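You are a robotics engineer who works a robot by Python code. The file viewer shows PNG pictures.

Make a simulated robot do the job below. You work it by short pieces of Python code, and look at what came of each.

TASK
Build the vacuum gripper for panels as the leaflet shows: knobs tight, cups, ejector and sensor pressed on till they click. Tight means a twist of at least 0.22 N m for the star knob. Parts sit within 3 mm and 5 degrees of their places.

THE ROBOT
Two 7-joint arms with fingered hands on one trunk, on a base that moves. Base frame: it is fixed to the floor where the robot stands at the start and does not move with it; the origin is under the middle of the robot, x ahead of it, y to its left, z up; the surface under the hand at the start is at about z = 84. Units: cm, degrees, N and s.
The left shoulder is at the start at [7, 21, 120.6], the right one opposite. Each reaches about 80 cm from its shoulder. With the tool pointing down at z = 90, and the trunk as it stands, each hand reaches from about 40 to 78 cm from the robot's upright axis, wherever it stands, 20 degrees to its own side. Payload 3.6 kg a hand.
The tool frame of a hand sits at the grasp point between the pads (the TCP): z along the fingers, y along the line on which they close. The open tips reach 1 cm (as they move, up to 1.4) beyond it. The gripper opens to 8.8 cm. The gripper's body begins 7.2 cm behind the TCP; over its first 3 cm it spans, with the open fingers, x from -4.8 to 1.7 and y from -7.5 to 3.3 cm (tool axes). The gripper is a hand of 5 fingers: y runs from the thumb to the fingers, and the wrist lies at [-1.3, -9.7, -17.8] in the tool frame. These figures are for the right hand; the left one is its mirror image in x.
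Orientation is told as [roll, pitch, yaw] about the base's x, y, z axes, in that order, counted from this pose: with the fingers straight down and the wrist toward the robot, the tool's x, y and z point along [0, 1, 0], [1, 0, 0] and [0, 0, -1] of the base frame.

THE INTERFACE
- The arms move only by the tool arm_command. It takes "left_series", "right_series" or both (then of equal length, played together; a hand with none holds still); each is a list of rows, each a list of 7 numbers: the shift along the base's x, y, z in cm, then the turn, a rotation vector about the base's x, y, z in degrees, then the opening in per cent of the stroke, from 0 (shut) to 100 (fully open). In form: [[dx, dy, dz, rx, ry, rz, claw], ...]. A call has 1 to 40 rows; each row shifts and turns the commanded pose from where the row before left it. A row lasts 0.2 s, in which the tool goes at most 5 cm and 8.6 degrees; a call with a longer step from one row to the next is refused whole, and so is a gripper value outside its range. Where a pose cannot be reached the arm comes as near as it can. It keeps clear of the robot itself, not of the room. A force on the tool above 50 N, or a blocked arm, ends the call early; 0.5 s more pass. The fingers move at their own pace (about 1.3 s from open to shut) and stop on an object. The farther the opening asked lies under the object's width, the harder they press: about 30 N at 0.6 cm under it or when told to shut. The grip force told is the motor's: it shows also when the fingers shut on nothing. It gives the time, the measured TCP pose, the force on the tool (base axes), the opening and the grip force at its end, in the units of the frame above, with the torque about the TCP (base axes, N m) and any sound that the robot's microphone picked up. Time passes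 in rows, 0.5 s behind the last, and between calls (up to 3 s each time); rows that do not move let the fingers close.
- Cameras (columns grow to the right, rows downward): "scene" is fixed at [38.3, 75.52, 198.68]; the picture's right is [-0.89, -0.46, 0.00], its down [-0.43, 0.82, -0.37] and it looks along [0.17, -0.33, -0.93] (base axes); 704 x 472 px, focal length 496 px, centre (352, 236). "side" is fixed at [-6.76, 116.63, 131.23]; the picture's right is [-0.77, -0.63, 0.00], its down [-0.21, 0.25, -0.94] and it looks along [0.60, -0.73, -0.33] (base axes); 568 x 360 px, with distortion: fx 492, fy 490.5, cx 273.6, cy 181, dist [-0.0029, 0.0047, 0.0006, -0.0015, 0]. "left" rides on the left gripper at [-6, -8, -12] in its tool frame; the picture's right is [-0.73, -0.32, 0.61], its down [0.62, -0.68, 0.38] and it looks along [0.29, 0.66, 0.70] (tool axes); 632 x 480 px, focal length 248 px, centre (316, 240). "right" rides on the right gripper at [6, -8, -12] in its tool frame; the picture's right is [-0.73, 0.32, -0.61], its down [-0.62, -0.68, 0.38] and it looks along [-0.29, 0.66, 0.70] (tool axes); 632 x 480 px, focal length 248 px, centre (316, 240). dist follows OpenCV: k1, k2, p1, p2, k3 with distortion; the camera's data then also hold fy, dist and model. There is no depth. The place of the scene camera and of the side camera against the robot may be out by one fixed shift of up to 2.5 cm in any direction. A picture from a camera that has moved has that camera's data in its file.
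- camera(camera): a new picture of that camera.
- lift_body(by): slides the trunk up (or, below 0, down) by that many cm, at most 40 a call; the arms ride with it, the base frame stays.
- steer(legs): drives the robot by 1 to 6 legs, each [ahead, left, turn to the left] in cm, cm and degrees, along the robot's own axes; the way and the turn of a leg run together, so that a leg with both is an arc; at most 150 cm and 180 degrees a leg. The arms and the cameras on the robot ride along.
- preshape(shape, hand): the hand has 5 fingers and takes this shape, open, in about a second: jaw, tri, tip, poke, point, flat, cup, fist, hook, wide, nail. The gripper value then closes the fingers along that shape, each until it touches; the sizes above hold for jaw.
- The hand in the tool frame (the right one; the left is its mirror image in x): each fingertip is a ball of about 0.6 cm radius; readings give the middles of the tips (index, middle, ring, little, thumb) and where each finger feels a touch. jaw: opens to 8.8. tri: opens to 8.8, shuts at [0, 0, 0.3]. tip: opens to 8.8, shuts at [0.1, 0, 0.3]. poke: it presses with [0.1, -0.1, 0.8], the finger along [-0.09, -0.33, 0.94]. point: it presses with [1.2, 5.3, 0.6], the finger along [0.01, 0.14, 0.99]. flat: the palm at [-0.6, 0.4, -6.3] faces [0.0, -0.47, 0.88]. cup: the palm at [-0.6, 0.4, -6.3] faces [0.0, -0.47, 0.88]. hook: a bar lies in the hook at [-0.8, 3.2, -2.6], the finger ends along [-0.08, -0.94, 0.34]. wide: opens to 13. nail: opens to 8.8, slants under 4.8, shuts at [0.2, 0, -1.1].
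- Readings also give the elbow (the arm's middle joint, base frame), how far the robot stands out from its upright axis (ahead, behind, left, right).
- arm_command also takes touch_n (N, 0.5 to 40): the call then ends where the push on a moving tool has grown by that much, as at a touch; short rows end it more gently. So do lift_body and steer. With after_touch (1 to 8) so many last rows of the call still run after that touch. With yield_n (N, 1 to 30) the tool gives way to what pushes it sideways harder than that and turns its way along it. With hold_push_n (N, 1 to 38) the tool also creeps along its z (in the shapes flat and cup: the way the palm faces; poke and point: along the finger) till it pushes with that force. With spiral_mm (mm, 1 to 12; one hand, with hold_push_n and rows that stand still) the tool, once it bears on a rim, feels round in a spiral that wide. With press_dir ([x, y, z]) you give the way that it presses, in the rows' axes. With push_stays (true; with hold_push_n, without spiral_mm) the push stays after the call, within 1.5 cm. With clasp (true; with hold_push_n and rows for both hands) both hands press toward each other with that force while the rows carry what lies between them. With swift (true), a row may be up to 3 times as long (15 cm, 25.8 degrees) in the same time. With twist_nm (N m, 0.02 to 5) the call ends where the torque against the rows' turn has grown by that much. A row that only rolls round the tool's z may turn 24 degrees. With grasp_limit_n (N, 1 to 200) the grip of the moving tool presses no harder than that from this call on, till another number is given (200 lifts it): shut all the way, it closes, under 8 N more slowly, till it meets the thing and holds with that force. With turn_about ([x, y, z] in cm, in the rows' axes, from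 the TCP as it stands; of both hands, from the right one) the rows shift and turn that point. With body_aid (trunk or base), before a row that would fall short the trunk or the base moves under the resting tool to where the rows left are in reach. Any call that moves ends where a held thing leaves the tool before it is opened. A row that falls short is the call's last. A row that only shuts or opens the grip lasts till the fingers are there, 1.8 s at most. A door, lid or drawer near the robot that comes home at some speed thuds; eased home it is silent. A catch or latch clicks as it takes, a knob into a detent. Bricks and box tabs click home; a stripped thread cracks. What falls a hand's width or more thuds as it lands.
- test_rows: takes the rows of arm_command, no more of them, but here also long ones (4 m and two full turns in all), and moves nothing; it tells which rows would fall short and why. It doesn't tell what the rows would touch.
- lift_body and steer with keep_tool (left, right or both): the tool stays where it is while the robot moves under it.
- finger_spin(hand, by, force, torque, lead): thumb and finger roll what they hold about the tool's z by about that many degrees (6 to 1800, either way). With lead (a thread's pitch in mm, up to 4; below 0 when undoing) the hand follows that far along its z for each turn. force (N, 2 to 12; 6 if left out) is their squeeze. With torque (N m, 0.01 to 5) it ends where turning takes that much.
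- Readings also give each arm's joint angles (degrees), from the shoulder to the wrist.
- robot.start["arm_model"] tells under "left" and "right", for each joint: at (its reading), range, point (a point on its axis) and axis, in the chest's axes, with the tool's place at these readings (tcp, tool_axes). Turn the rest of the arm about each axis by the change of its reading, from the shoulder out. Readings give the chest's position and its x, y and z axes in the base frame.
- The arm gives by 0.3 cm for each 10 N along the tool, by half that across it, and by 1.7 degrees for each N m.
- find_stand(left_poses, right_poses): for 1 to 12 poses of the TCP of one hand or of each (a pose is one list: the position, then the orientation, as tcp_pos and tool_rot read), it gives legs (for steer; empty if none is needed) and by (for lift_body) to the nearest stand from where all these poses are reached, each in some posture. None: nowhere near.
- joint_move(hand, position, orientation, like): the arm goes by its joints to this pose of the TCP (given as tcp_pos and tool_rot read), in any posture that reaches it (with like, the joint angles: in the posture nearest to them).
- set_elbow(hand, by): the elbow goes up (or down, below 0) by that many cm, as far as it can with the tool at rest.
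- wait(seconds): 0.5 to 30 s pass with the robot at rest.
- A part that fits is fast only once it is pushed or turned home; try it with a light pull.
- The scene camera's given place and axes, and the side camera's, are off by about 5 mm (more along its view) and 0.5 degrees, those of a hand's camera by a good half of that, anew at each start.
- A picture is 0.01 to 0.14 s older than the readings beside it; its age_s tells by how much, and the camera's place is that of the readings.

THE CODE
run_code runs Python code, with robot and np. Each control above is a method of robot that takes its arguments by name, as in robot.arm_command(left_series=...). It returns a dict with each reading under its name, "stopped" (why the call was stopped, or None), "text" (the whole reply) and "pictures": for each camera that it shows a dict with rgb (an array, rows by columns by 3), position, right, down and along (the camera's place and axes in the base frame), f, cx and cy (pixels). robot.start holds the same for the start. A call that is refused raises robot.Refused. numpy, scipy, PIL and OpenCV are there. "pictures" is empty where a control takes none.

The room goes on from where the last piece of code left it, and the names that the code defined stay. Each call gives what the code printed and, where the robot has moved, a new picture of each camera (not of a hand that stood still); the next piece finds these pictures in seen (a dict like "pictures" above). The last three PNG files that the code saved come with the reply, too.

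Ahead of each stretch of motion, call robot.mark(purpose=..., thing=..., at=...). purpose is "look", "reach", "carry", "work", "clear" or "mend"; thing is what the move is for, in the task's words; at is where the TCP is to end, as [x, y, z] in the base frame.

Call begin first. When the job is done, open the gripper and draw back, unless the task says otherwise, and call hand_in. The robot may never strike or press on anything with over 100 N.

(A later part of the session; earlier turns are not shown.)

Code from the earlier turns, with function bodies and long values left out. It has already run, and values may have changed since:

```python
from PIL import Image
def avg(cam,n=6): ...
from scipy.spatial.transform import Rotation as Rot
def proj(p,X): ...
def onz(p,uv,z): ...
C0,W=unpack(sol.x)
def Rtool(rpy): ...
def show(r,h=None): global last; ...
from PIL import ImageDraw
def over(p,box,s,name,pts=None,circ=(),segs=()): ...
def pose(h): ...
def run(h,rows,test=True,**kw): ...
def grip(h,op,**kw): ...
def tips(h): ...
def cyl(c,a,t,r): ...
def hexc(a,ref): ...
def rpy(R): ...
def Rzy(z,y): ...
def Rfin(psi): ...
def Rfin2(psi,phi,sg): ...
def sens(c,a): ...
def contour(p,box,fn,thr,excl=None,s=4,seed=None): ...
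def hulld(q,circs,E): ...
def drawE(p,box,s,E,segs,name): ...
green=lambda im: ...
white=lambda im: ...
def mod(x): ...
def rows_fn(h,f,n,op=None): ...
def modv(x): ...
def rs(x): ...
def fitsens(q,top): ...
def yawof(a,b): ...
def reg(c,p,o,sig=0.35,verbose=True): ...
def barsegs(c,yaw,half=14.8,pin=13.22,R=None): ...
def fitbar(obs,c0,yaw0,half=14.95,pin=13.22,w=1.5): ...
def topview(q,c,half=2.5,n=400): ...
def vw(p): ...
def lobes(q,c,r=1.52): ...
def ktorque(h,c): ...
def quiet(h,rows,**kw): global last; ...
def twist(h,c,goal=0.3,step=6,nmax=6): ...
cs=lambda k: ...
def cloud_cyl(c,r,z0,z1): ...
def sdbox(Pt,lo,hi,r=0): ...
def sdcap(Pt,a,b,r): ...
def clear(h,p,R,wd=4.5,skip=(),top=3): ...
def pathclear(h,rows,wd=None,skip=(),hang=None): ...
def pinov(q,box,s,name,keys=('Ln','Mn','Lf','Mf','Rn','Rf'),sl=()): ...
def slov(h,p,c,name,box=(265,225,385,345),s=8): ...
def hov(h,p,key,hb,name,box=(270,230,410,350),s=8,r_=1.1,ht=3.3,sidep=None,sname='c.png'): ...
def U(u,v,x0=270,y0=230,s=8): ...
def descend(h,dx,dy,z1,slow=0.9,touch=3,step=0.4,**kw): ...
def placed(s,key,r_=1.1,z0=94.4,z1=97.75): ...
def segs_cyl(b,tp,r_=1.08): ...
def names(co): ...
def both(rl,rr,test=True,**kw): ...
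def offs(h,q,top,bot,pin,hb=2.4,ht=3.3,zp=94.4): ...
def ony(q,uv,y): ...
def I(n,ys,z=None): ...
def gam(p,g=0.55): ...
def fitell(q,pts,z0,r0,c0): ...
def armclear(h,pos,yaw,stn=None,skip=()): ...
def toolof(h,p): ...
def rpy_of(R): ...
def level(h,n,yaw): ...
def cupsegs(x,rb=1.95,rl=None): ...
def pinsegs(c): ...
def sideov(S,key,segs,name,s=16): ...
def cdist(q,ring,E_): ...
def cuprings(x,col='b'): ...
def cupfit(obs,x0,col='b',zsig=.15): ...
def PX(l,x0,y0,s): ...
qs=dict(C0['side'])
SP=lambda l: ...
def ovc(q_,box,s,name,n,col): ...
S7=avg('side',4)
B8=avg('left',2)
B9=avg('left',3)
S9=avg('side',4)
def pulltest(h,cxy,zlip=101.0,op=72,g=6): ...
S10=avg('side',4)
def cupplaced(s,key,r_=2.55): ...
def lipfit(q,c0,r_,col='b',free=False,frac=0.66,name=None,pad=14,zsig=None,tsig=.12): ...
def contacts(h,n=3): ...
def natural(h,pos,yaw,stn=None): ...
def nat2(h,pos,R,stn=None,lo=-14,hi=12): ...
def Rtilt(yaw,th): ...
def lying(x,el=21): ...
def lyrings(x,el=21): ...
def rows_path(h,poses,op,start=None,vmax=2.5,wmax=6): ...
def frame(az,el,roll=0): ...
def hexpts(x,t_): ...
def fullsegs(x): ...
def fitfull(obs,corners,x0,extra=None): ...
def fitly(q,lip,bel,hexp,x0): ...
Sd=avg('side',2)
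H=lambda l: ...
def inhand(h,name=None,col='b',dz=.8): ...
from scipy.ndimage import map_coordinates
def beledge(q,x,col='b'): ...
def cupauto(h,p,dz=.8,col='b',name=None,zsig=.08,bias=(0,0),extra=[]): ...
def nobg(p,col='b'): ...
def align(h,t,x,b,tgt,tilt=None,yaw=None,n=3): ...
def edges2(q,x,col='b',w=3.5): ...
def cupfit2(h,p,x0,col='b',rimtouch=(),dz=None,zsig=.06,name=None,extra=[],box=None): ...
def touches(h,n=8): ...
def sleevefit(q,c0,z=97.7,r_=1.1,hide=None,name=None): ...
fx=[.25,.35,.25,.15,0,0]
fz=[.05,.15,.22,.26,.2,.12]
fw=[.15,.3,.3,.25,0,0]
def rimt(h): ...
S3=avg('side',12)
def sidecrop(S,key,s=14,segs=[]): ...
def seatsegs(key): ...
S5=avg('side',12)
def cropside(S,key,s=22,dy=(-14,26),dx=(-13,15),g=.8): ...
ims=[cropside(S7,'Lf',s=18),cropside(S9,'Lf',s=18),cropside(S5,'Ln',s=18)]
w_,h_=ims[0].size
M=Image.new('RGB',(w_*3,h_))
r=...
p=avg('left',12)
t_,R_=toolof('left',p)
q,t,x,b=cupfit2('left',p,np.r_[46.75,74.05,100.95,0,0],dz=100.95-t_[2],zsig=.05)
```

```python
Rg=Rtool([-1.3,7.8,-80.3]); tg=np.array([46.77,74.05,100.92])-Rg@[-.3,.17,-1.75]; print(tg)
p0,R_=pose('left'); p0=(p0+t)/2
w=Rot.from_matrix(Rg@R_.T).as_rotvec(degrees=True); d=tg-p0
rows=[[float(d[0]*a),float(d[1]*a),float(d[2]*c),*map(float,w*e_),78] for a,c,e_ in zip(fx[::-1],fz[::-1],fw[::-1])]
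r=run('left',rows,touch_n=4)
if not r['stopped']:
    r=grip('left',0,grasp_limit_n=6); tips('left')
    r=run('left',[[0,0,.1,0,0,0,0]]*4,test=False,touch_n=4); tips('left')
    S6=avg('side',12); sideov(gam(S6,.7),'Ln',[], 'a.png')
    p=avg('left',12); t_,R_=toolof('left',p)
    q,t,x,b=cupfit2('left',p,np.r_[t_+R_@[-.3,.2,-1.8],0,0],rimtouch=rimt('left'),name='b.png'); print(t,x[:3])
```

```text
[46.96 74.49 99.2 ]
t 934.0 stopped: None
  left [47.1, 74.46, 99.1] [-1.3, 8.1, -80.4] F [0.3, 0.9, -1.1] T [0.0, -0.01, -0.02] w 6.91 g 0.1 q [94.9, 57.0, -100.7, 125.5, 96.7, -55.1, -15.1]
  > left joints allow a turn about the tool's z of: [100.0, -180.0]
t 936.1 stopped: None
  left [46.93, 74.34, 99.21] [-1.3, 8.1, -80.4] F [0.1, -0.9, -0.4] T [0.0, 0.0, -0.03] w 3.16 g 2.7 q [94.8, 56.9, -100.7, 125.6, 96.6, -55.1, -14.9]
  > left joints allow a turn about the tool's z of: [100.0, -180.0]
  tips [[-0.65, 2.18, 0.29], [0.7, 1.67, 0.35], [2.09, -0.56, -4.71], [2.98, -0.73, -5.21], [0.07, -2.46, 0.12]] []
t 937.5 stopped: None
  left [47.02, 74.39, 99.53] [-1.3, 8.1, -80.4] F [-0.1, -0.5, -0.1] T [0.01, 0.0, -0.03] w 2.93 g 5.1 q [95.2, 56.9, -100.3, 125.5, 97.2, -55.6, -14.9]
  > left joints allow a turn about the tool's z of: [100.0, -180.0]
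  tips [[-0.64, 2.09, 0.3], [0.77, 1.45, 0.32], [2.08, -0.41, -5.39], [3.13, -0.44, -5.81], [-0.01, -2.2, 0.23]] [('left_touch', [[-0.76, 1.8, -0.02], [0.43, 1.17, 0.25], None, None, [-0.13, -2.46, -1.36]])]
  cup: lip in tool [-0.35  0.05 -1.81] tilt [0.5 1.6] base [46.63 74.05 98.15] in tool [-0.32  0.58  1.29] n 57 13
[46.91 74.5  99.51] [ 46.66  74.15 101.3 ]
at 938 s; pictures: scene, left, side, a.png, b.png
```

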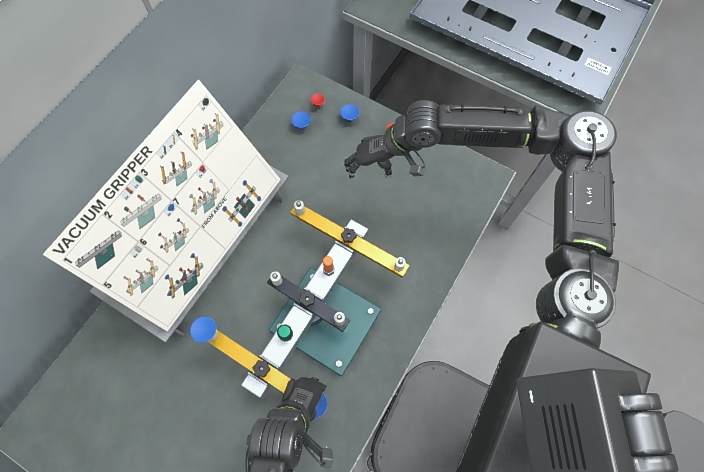

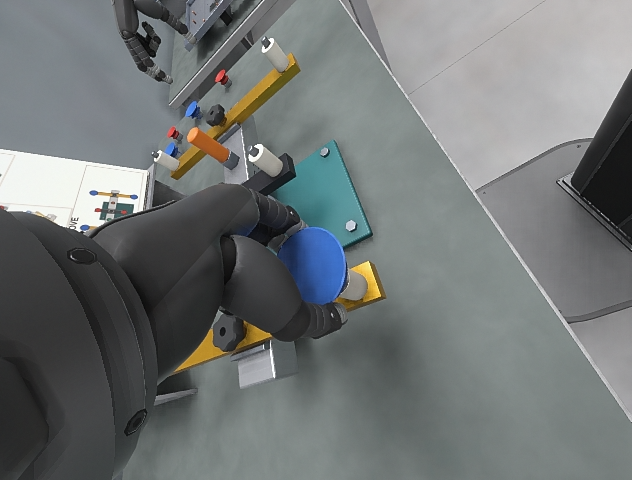

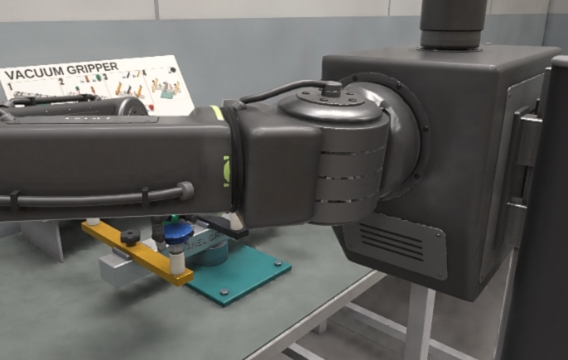

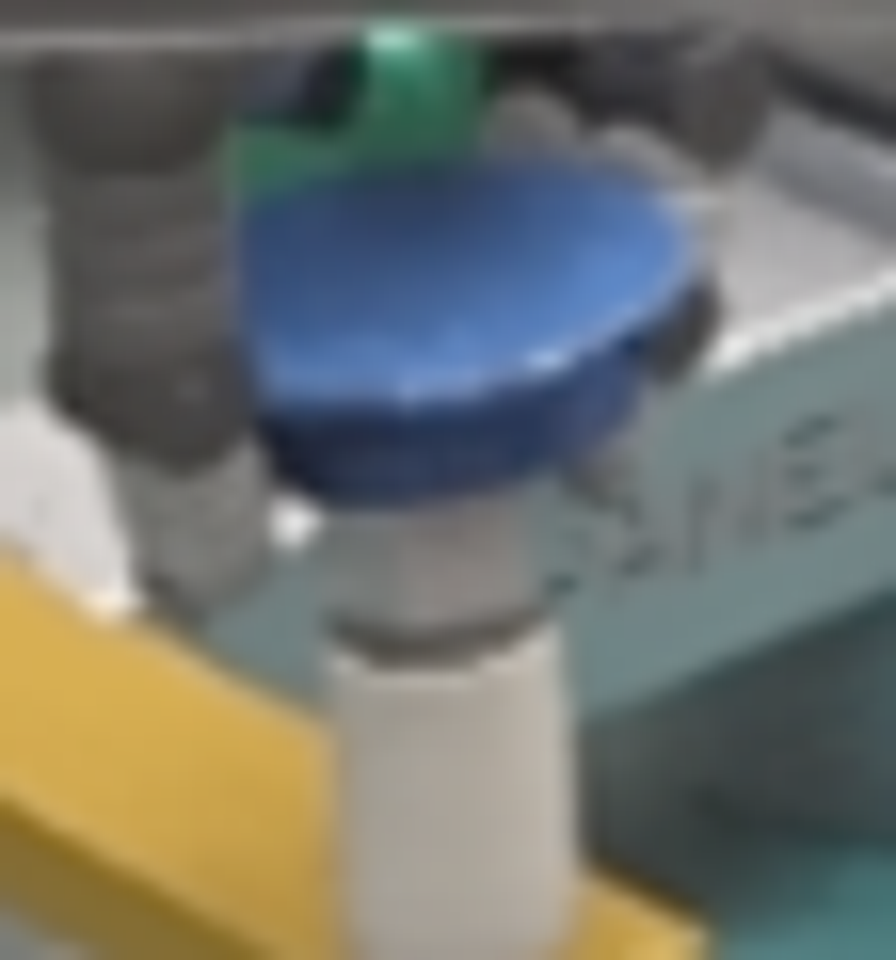

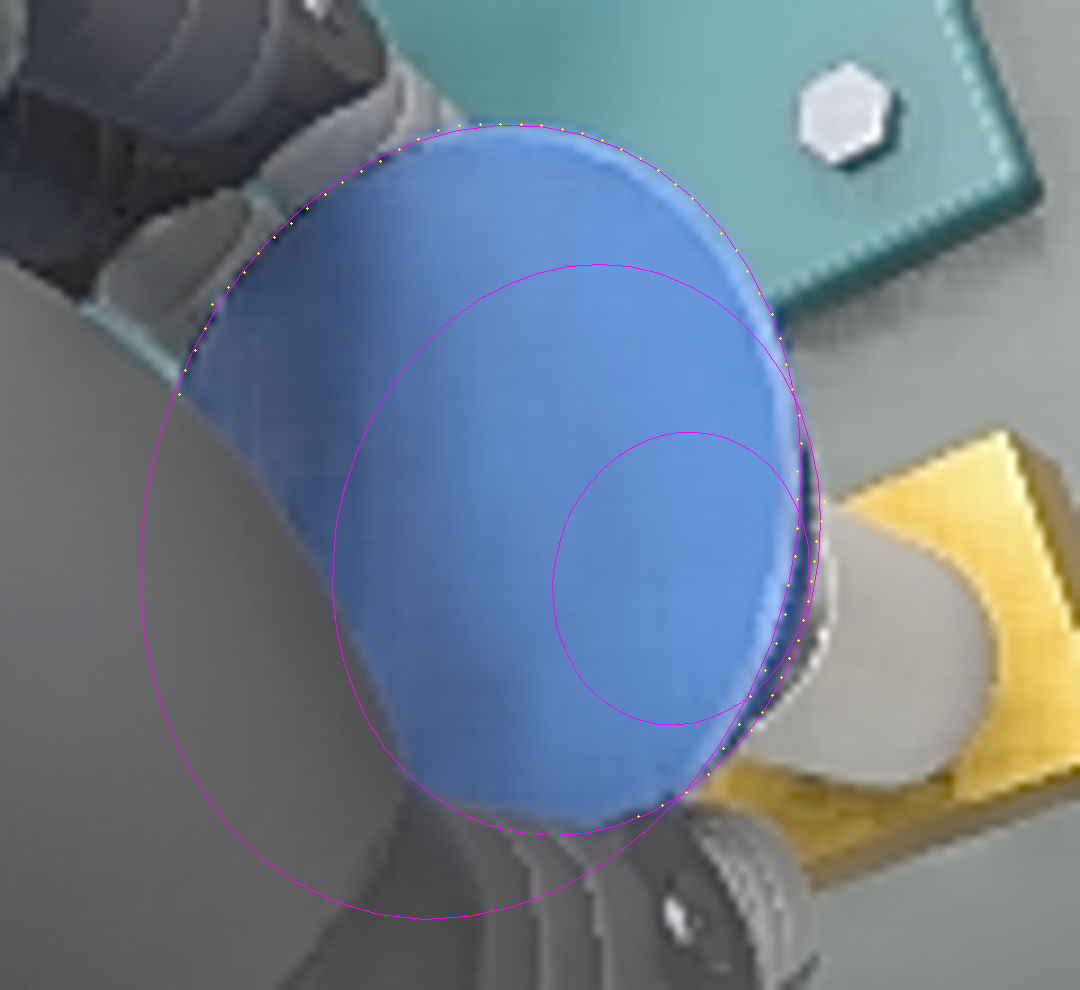

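```python
robot.mark(purpose='mend',thing='blue cup',at=[47.0,74.45,105.5])
rows=[[0,0,.25,0,0,0,0],[0,0,.35,0,0,0,0],[0,0,.5,0,0,1,0],[0,0,.9,0,0,2,0],[0,0,1.3,0,0,3,0],[0,0,1.3,0,0,3,0],[0,0,.9,0,0,2,0],[0,0,.5,0,0,1,0]]
r=run('left',rows); tips('left')
p=avg('left',12); t_,R_=toolof('left',p)
q,t,x,b=cupfit2('left',p,np.r_[t_+R_@[-.3,.1,-1.8],0,0],rimtouch=rimt('left'),name='b.png',extra=pinsegs([46.77,74.05])); print(t,x[:3])
S6=avg('side',12); sideov(gam(S6,.7),'Ln',[], 'a.png')
```

```text
t 939.6 stopped: None
  left [47.0, 74.42, 105.7] [-1.4, 8.1, -68.5] F [-0.3, 0.1, -0.1] T [0.01, -0.02, 0.05] w 3.0 g 5.8 q [104.6, 58.3, -98.0, 128.6, 99.3, -59.9, 1.2]
  > left joints allow a turn about the tool's z of: [90.0, -170.0]
  tips [[-0.66, 2.0, 0.25], [0.77, 1.45, 0.32], [2.14, -0.42, -5.4], [3.04, -0.5, -5.88], [-0.01, -2.2, 0.23]] [('left_touch', [[-0.71, 1.83, -0.13], [0.41, 1.21, 0.28], None, None, [-0.13, -2.34, -1.38]])]
  cup: lip in tool [-0.31  0.08 -1.83] tilt [0.9 1.3] base [ 46.61  73.97 104.27] in tool [-0.32  0.58  1.28] n 57 17
[ 46.79  74.46 105.62] [ 46.67  74.04 107.42]
at 940 s; pictures: scene, left, side, b.png, a.png
```

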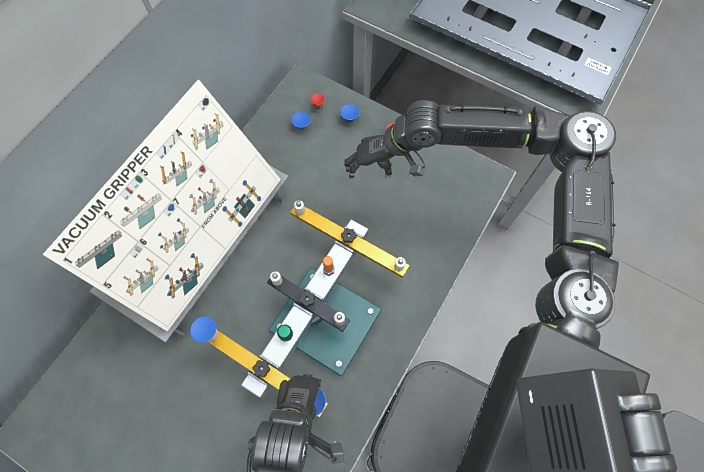

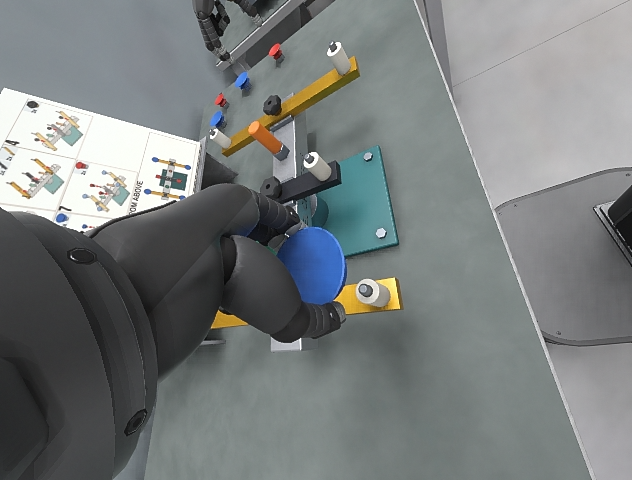

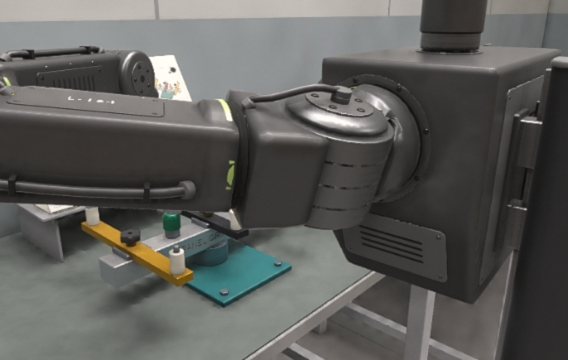

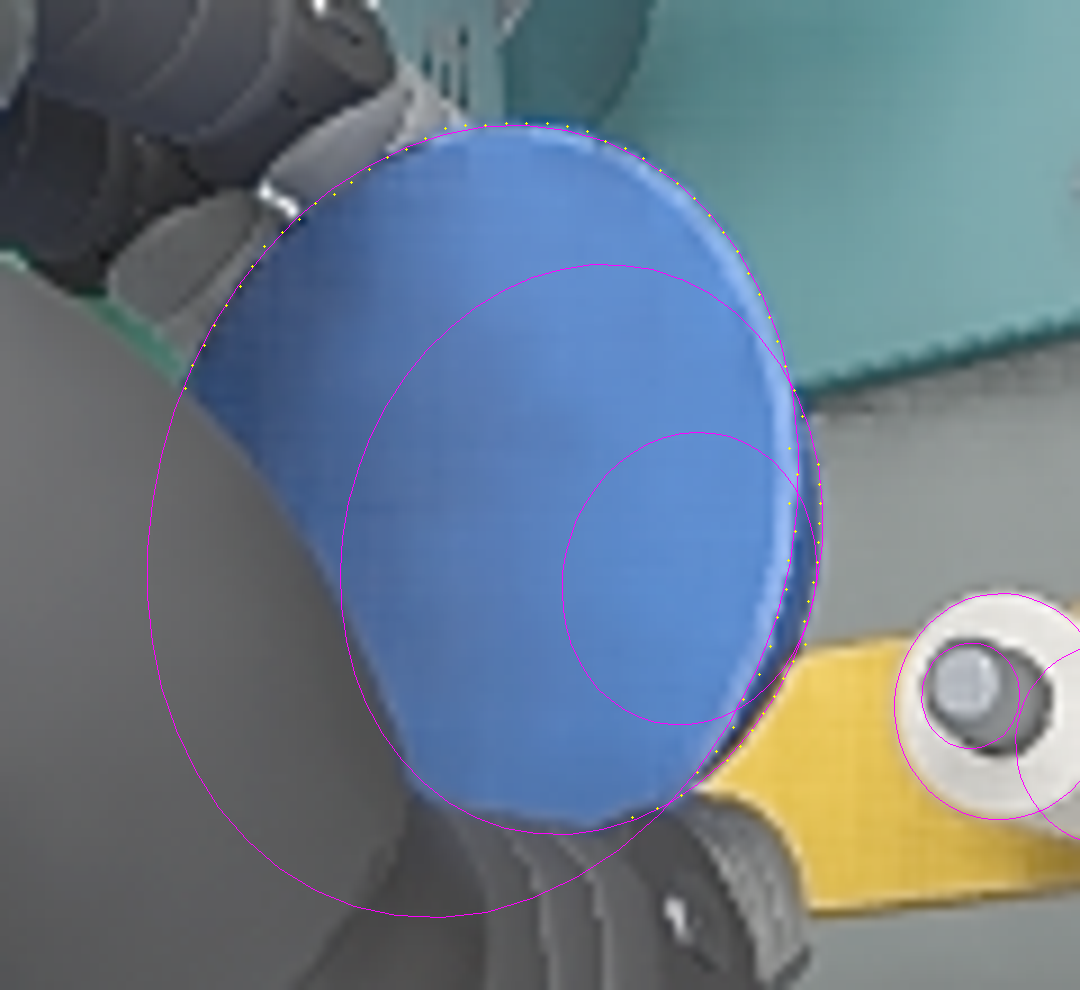

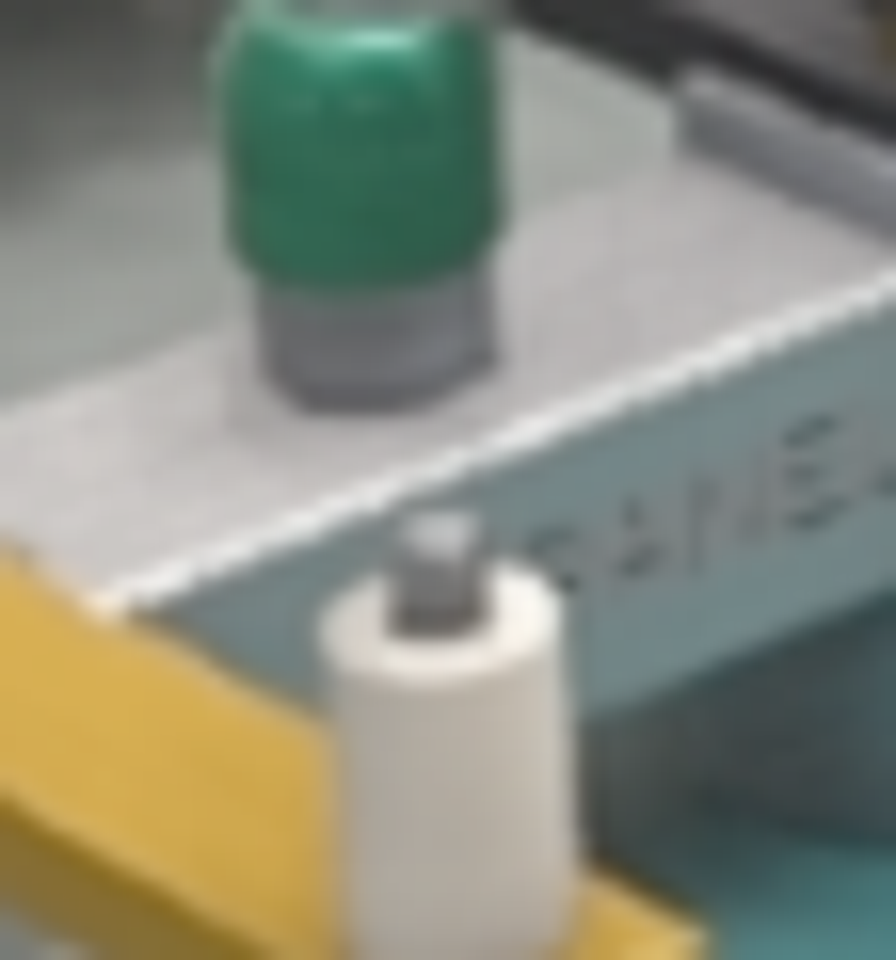

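```python
pin=np.array([46.77,74.03])
robot.mark(purpose='mend',thing='blue cup',at=[46.95,74.5,100.1])
rw=np.array(align('left',t,x,b,np.r_[pin,98.85],tilt=(.7,1.0),n=2)).sum(0)
fz_=[.08,.17,.22,.22,.17,.09,.05]; fxy=[.25,.3,.25,.2,0,0,0]
rows=[[rw[0]*a,rw[1]*a,rw[2]*c,rw[3]*a,rw[4]*a,0,0] for a,c in zip(fxy,fz_)]
r=run('left',[list(map(float,k)) for k in rows]); tips('left')
p=avg('left',12); t_,R_=toolof('left',p)
q,t,x,b=cupfit2('left',p,np.r_[t_+R_@[-.3,.1,-1.8],0,0],rimtouch=rimt('left')); print(t,x[:3])
over(gam(q,.7),(325,250,385,310),16,'b.png',segs=pinsegs(b)+[cyl(np.r_[b[:2],97.7],[0,0,1],0,.52)])
S6=avg('side',12); sideov(gam(S6,.7),'Ln',[], 'a.png')
```

```text
shift [ 0.14  0.04 -5.41] turn [ 1.  -0.7  0. ]
t 941.4 stopped: None
  left [47.17, 74.5, 100.16] [-0.6, 8.9, -68.5] F [-0.4, -0.2, -1.0] T [0.0, 0.01, 0.02] w 3.0 g 5.9 q [98.2, 57.7, -101.7, 129.1, 89.6, -55.4, 2.7]
  > left joints allow a turn about the tool's z of: [110.0, -170.0]
  tips [[-0.66, 2.0, 0.25], [0.77, 1.45, 0.32], [2.14, -0.42, -5.4], [3.04, -0.5, -5.88], [-0.01, -2.2, 0.23]] [('left_touch', [[-0.74, 1.74, -0.15], [0.4, 1.2, 0.34], None, None, [-0.13, -2.34, -1.44]])]
  cup: lip in tool [-0.32  0.06 -1.87] tilt [ 0. -0.] base [46.79 74.22 98.8 ] in tool [-0.28  0.56  1.24] n 50 16
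[ 46.94  74.66 100.11] [ 46.79  74.22 101.95]
at 941 s; pictures: scene, left, side, b.png, a.png
```

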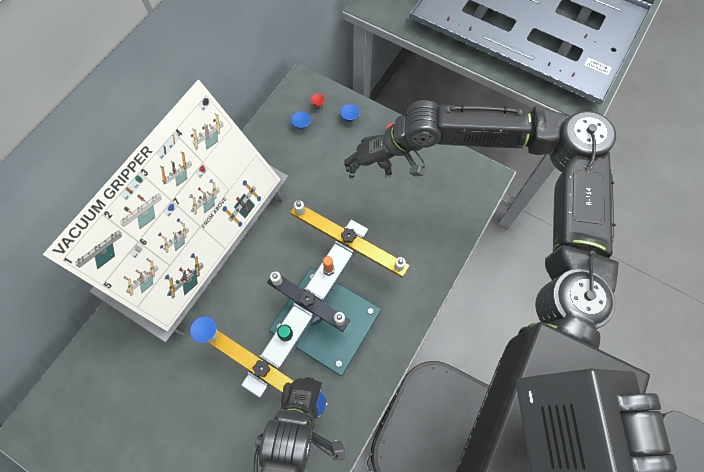

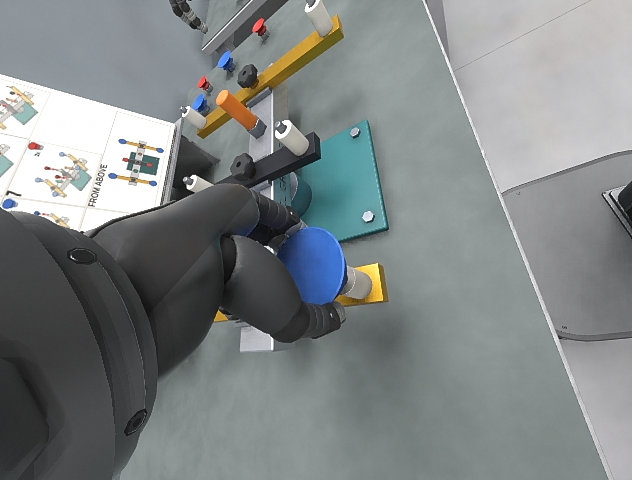

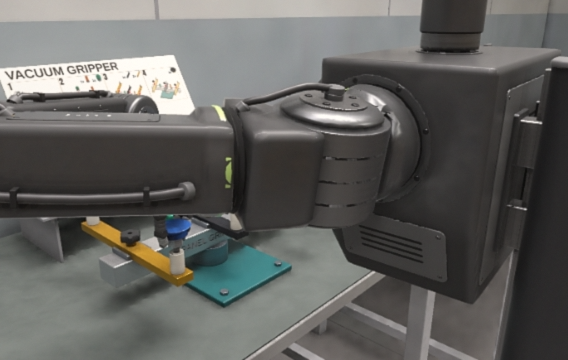

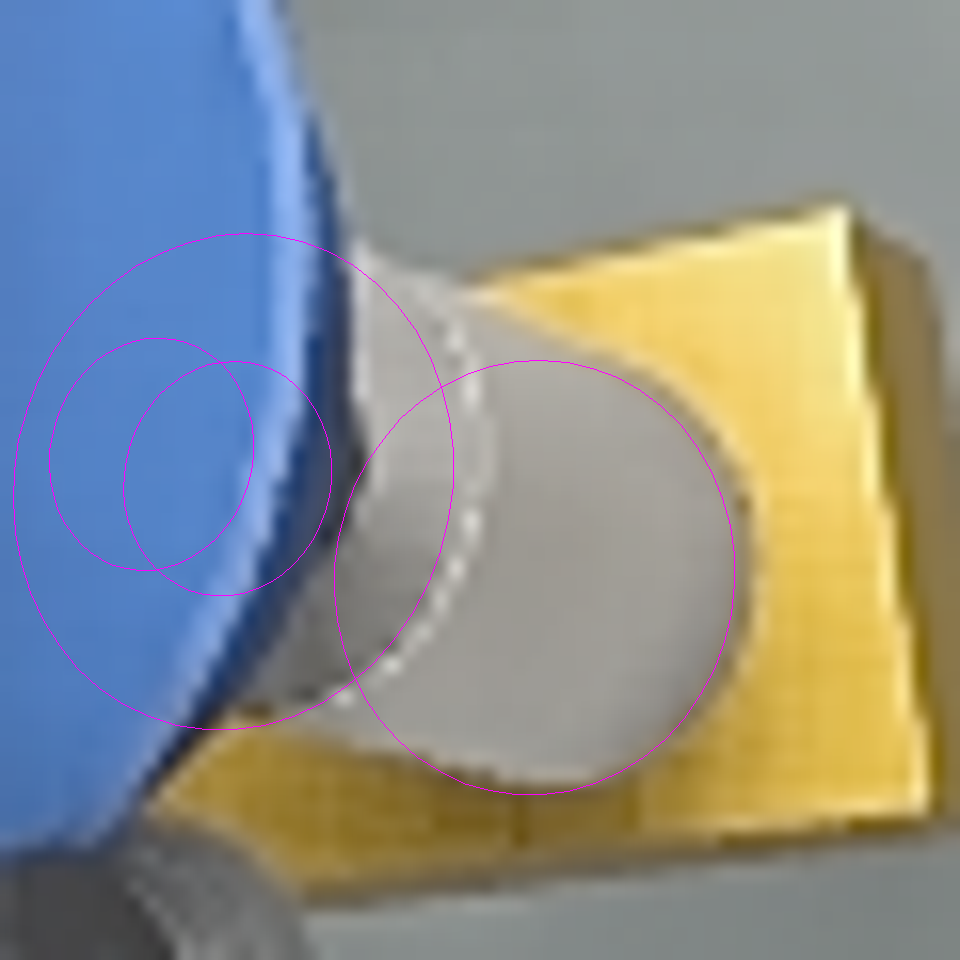

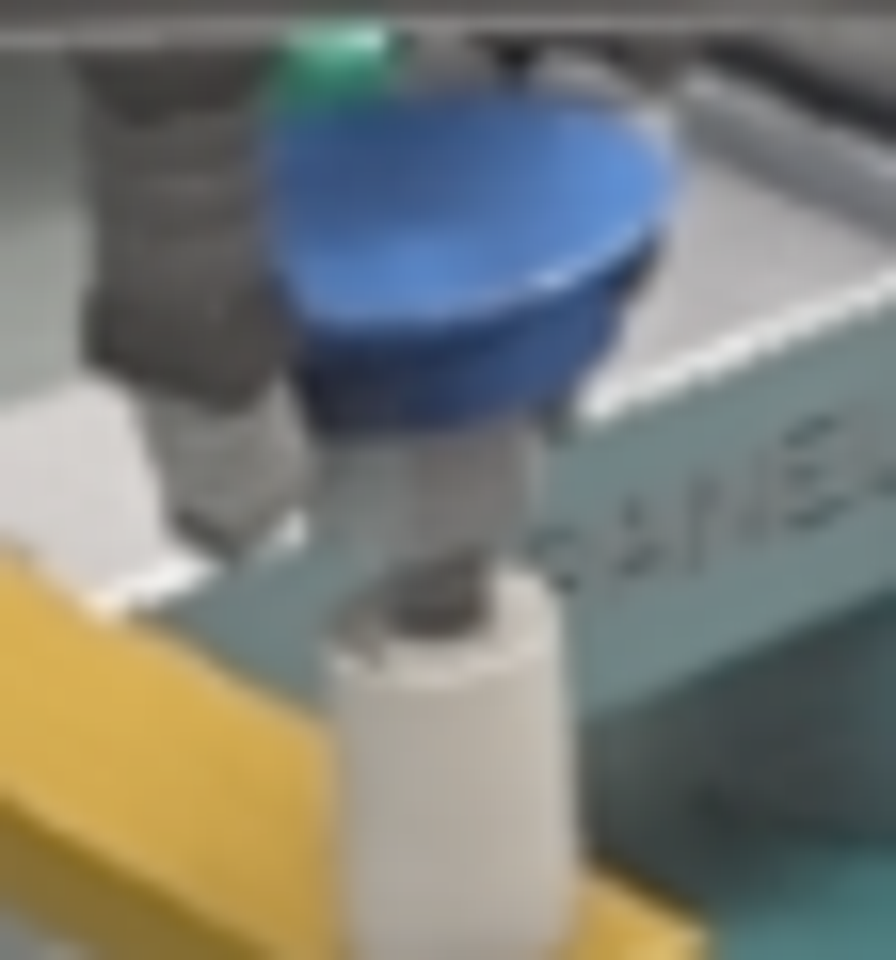

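```python
u0=np.ravel(proj(q,np.r_[b[:2],97.7])); d=onz(q,u0+np.array([31,-12])/16,97.7)-b; print(d)
rows=[[-.15,-.1,-.05,0,0,0,0],[0,0,-.1,0,0,0,0],[0,0,-.1,0,0,0,0]]
r=run('left',rows,touch_n=4); tips('left')
p=avg('left',12); t_,R_=toolof('left',p)
q,t,x,b=cupfit2('left',p,np.r_[t_+R_@[-.3,.1,-1.8],0,0],rimtouch=rimt('left')); print(t,x[:3])
over(gam(q,.7),(325,250,385,310),16,'b.png',segs=pinsegs(b)+[cyl(np.r_[b[:2],97.7],[0,0,1],0,.52)])
S6=avg('side',12); sideov(gam(S6,.7),'Ln',[], 'a.png')
```

```text
[-0.16 -0.02 -1.1 ]
t 942.5 stopped: None
  left [46.91, 74.4, 99.91] [-0.6, 8.9, -68.5] F [-0.3, 0.2, 0.0] T [0.0, 0.04, 0.01] w 3.0 g 5.7 q [97.8, 57.7, -101.9, 129.4, 88.8, -55.1, 3.2]
  > left joints allow a turn about the tool's z of: [110.0, -170.0]
  tips [[-0.66, 2.0, 0.25], [0.77, 1.45, 0.32], [2.14, -0.42, -5.4], [3.04, -0.5, -5.88], [-0.01, -2.2, 0.23]] [('left_touch', [[-0.67, 1.9, -0.09], [0.45, 1.17, 0.21], None, None, [-0.12, -2.37, -1.39]])]
  cup: lip in tool [-0.31  0.06 -1.85] tilt [0.2 0.3] base [46.71 74.   98.57] in tool [-0.3   0.56  1.26] n 56 17
[46.87 74.45 99.9 ] [ 46.72  74.01 101.72]
at 942 s; pictures: scene, side, b.png, a.png
```

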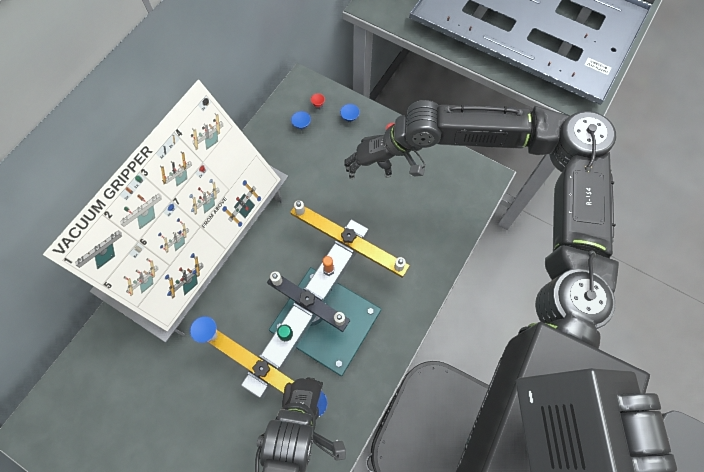

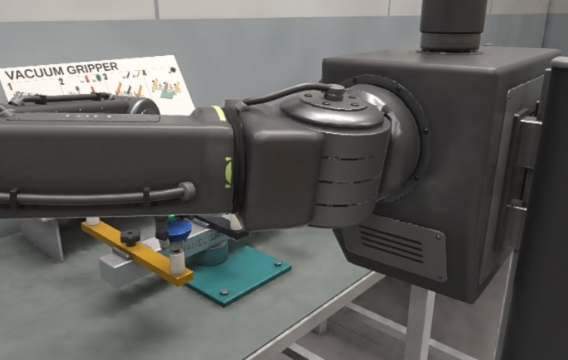

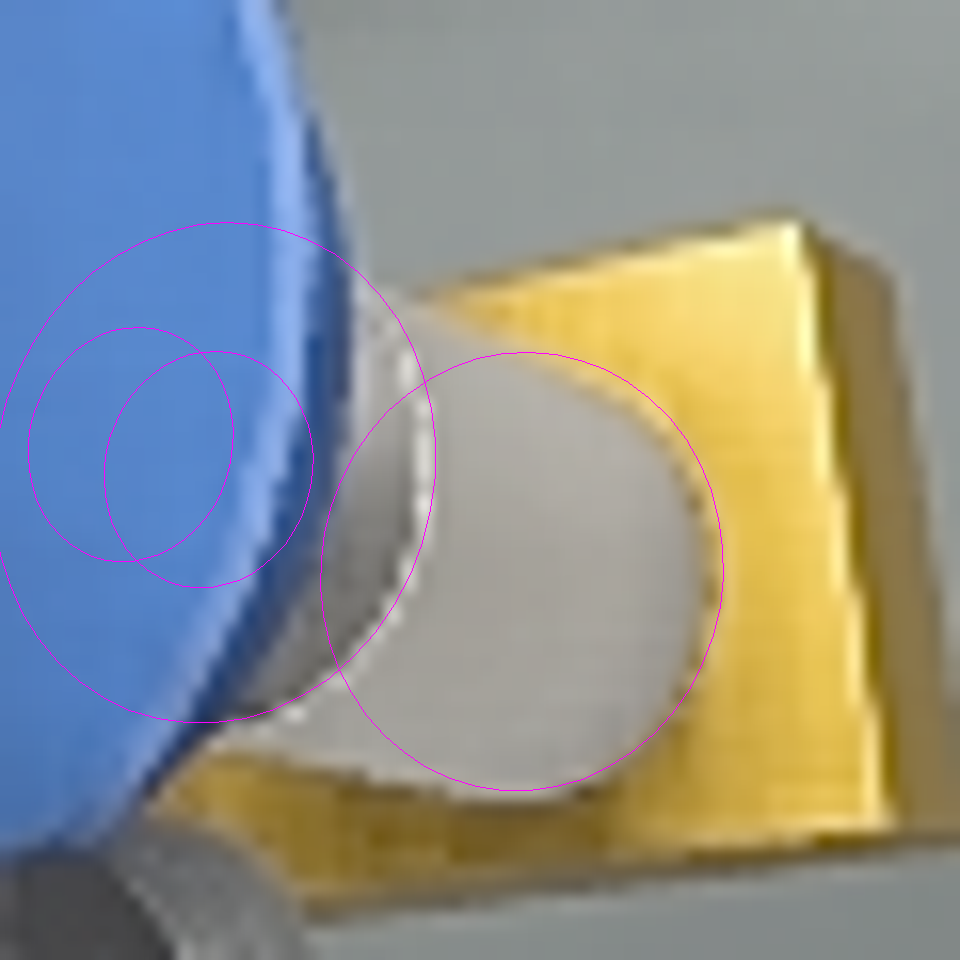

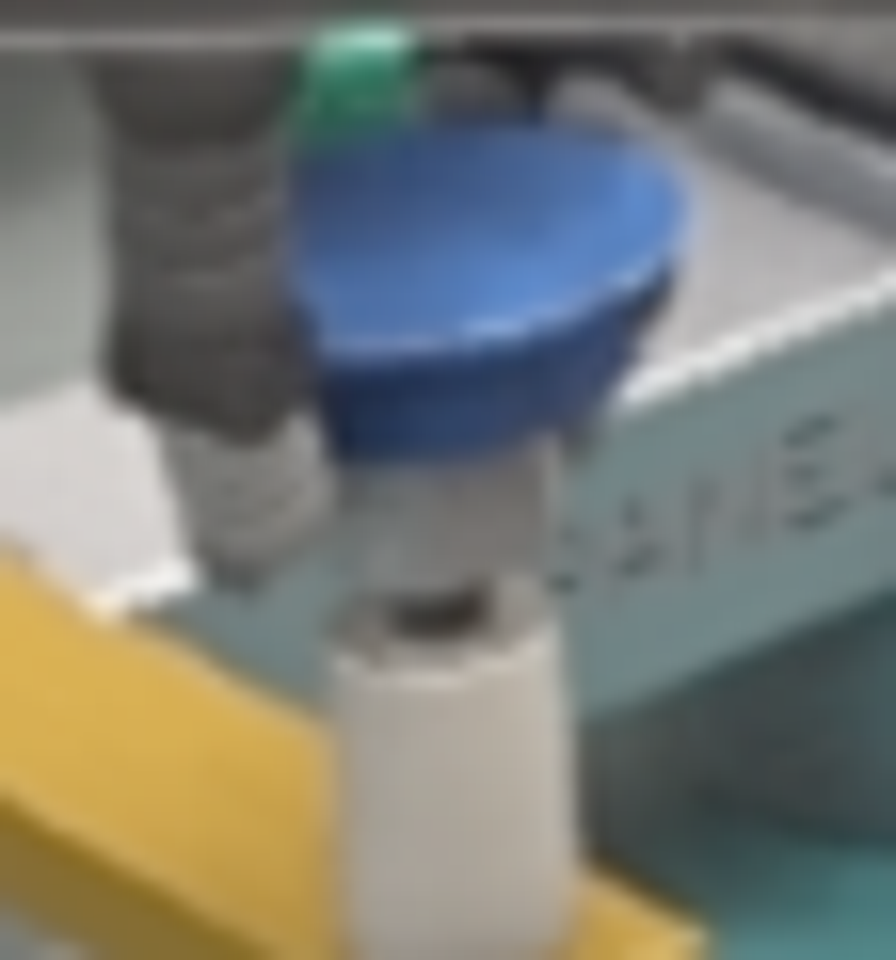

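```python
robot.mark(purpose='work',thing='blue cup',at=[46.9,74.45,98.95])
rows=[[0,.05,-.11,0,0,0,0]]+[[0,0,-.11,0,0,0,0]]*8
r=run('left',rows,touch_n=6); tips('left')
p=avg('left',12); t_,R_=toolof('left',p)
q,t,x,b=cupfit2('left',p,np.r_[t_+R_@[-.3,.1,-2.0],0,0],rimtouch=rimt('left'),name='b.png'); print(t,x[:3])
S6=avg('side',12); sideov(gam(S6,.7),'Ln',[], 'a.png')
```

```text
t 944.7 stopped: None
  left [46.98, 74.38, 99.08] [-0.6, 8.8, -68.3] F [0.0, 0.9, 2.9] T [-0.03, -0.01, 0.0] w 2.99 g 5.6 q [98.3, 57.2, -104.7, 129.2, 87.4, -53.0, 3.5]
  > left joints allow a turn about the tool's z of: [110.0, -170.0]
  tips [[-0.66, 2.0, 0.25], [0.81, 1.51, 0.24], [2.14, -0.42, -5.4], [3.04, -0.5, -5.88], [-0.01, -2.2, 0.23]] [('left_touch', [[-0.7, 1.85, -0.05], [0.41, 1.22, 0.4], None, None, [-0.16, -2.34, -1.51]])]
  cup: lip in tool [-0.36  0.03 -1.93] tilt [-1.  -0.2] base [46.75 74.   97.67] in tool [-0.27  0.52  1.18] n 53 14
[46.89 74.42 98.91] [ 46.7   73.99 100.82]
at 945 s; pictures: scene, left, side, b.png, a.png
```

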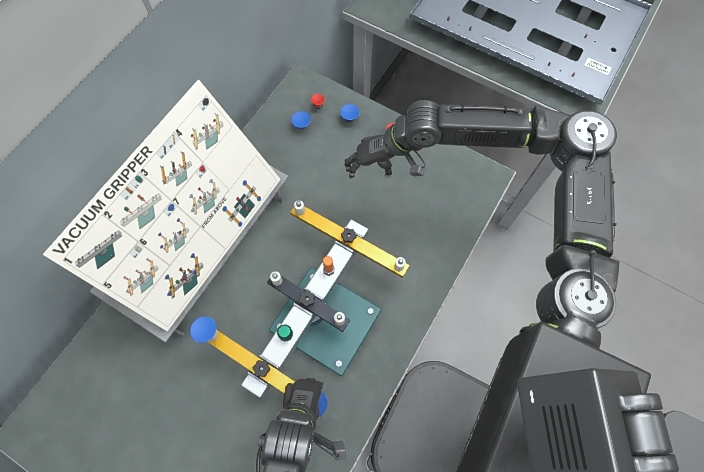

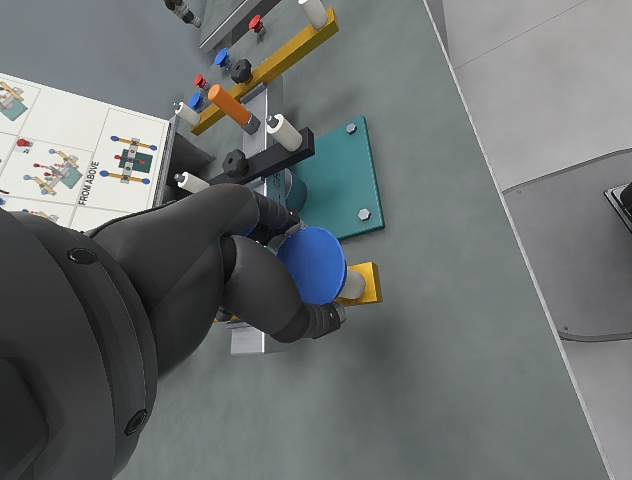

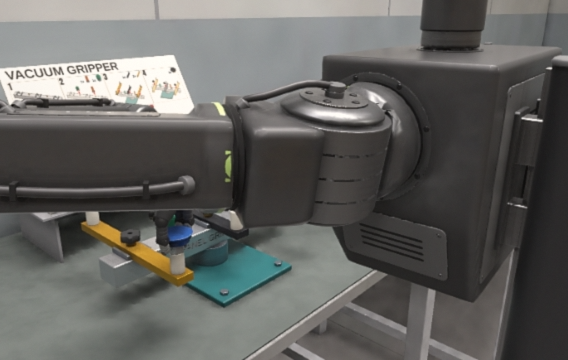

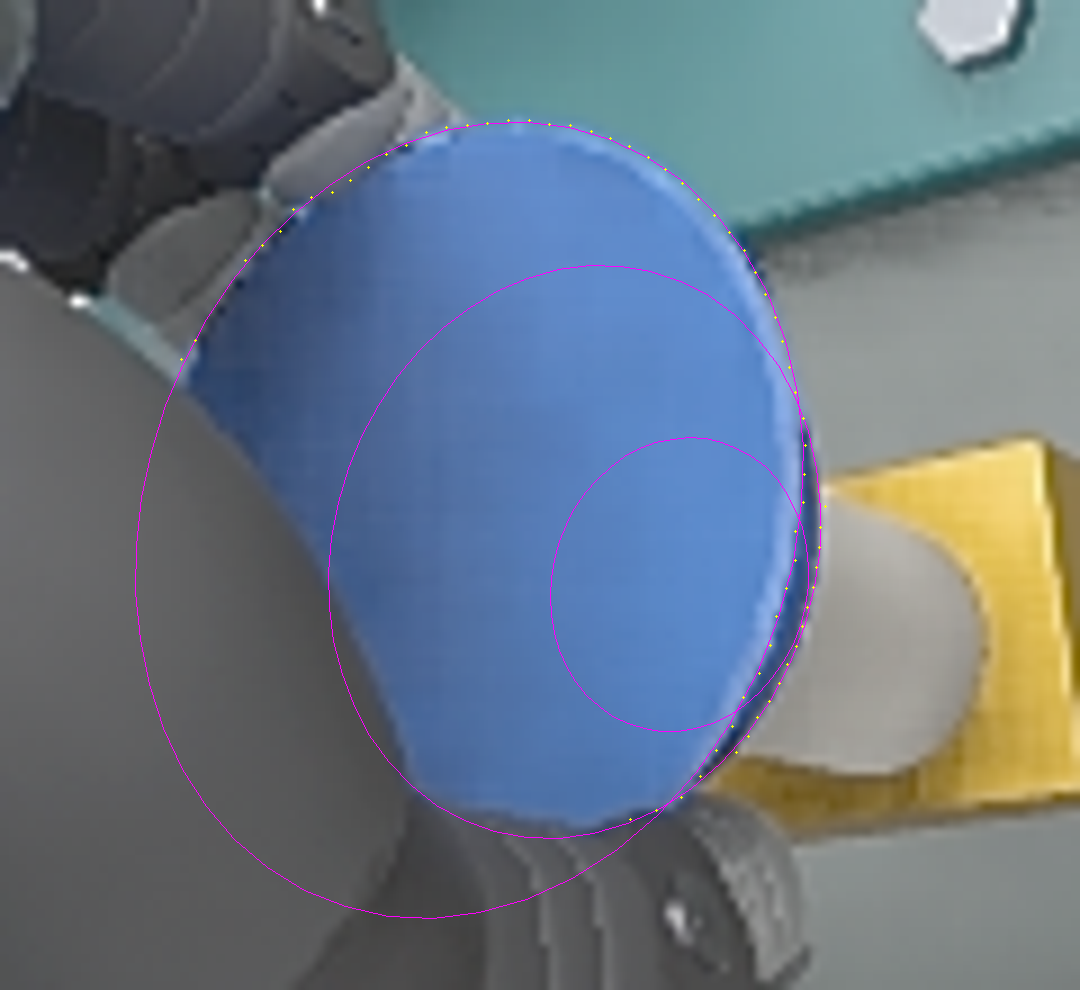

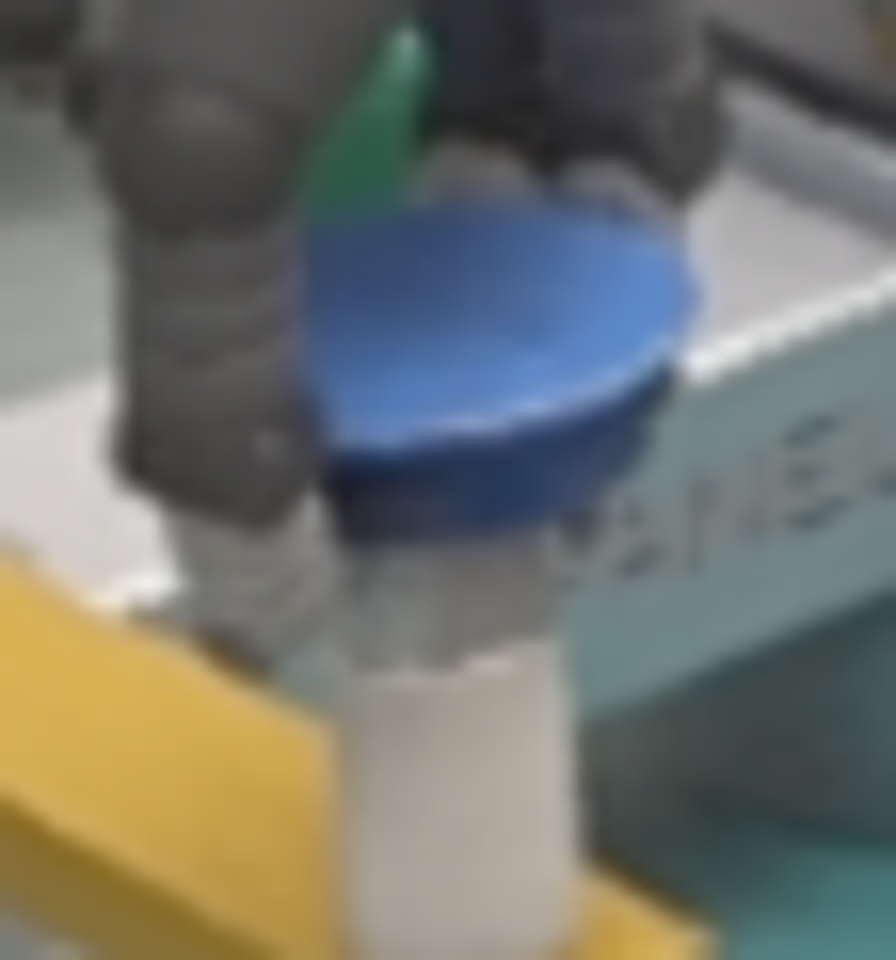

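```python
import matplotlib
matplotlib.use('Agg'); import matplotlib.pyplot as plt
qs=dict(C0['side'])
def prof(S,key,r_,zs,az=0):
    c=W[key][:2]; d=qs['position'][:2]-c; a=np.arctan2(d[1],d[0]); o=[]
    lum=S['rgb'].astype(float).mean(2)
    for da in (-12,0,12):
        e=np.array([np.cos(a+np.radians(az+da)),np.sin(a+np.radians(az+da))])
        uv=proj(qs,np.c_[np.tile(c+r_*e,(len(zs),1)),zs]); o.append(map_coordinates(lum,[uv[:,1]-.5,uv[:,0]-.5],order=3))
    return np.mean(o,0)
Sfree=avg('side',20)
fig,ax=plt.subplots(2,1,figsize=(13,10))
zs=np.arange(93.5,99.8,.02)
for nm,S_,k in (('Lf after snap',S9,'Lf'),('Lf pulltest',S10,'Lf'),('Ln released',S3,'Ln'),('Ln 29N',S5,'Ln'),('Ln now',Sfree,'Ln')):
    ax[0].plot(zs,prof(S_,k,1.1,zs),label=nm)
ax[0].legend(); ax[0].grid(); ax[0].set_xticks(np.arange(93.5,99.8,.25),minor=True)
zs=np.arange(99.5,102,.02)
for nm,S_,k in (('Lf after snap',S9,'Lf'),('Lf free',Sd,'Lf'),('Ln released',S3,'Ln'),('Ln 29N',S5,'Ln'),('Ln now',Sfree,'Ln')):
    ax[1].plot(zs,prof(S_,k,2.55,zs),label=nm)
ax[1].legend(); ax[1].grid(); plt.tight_layout(); plt.savefig('a.png',dpi=90)
```

```text
Traceback (most recent call last):
  File "code202", line 1, in <module>
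    import matplotlib
ModuleNotFoundError: No module named 'matplotlib'
at 945 s; pictures: none, as the robot has not moved
```

```python
qs=dict(C0['side'])
def unwrap(S,key,r_,z0,z1,ppc=110,half=1.5):
    c=W[key][:2]; d=qs['position'][:2]-c; d/=np.linalg.norm(d); l=np.array([-d[1],d[0]])
    zs=np.arange(z1,z0,-1/ppc); ss=np.arange(-half,half,1/ppc); Z,Ss=np.meshgrid(zs,ss,indexing='ij')
    dep=np.sqrt(np.clip(r_**2-Ss**2,0,None))
    X=np.c_[(c[0]+l[0]*Ss+d[0]*dep).ravel(),(c[1]+l[1]*Ss+d[1]*dep).ravel(),Z.ravel()]; uv=proj(qs,X)
    im=np.stack([map_coordinates(gam(S,.8)['rgb'][...,k].astype(float),[uv[:,1]-.5,uv[:,0]-.5],order=3).reshape(Z.shape) for k in range(3)],-1)
    I=Image.fromarray(im.clip(0,255).astype(np.uint8)); dr=ImageDraw.Draw(I)
    for z in np.arange(np.ceil(z0*2)/2,z1,.5):
        y=(z1-z)*ppc; dr.line([0,y,25,y],fill=(255,0,255)); dr.line([I.width-25,y,I.width,y],fill=(255,0,255)); dr.text((27,y-5),'%.1f'%z,fill=(255,0,255))
    return I
Sfree=avg('side',20)
L_=[(S9,'Lf'),(S10,'Lf'),(S3,'Ln'),(S5,'Ln'),(Sfree,'Ln')]
ims=[unwrap(S_,k,1.1,93.8,101) for S_,k in L_]; w_,h_=ims[0].size; M=Image.new('RGB',(w_*5,h_))
for i,im in enumerate(ims): M.paste(im,(i*w_,0))
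M.save('a.png')
L_=[(S7,'Lf'),(S9,'Lf'),(Sd,'Lf'),(S3,'Ln'),(S5,'Ln')]
ims=[unwrap(S_,k,2.55,99.6,102.2,ppc=150,half=1.0) for S_,k in L_]; w_,h_=ims[0].size; M=Image.new('RGB',(w_*5,h_))
for i,im in enumerate(ims): M.paste(im,(i*w_,0))
M.save('b.png')
```

```text
at 945 s; pictures: a.png, b.png
```

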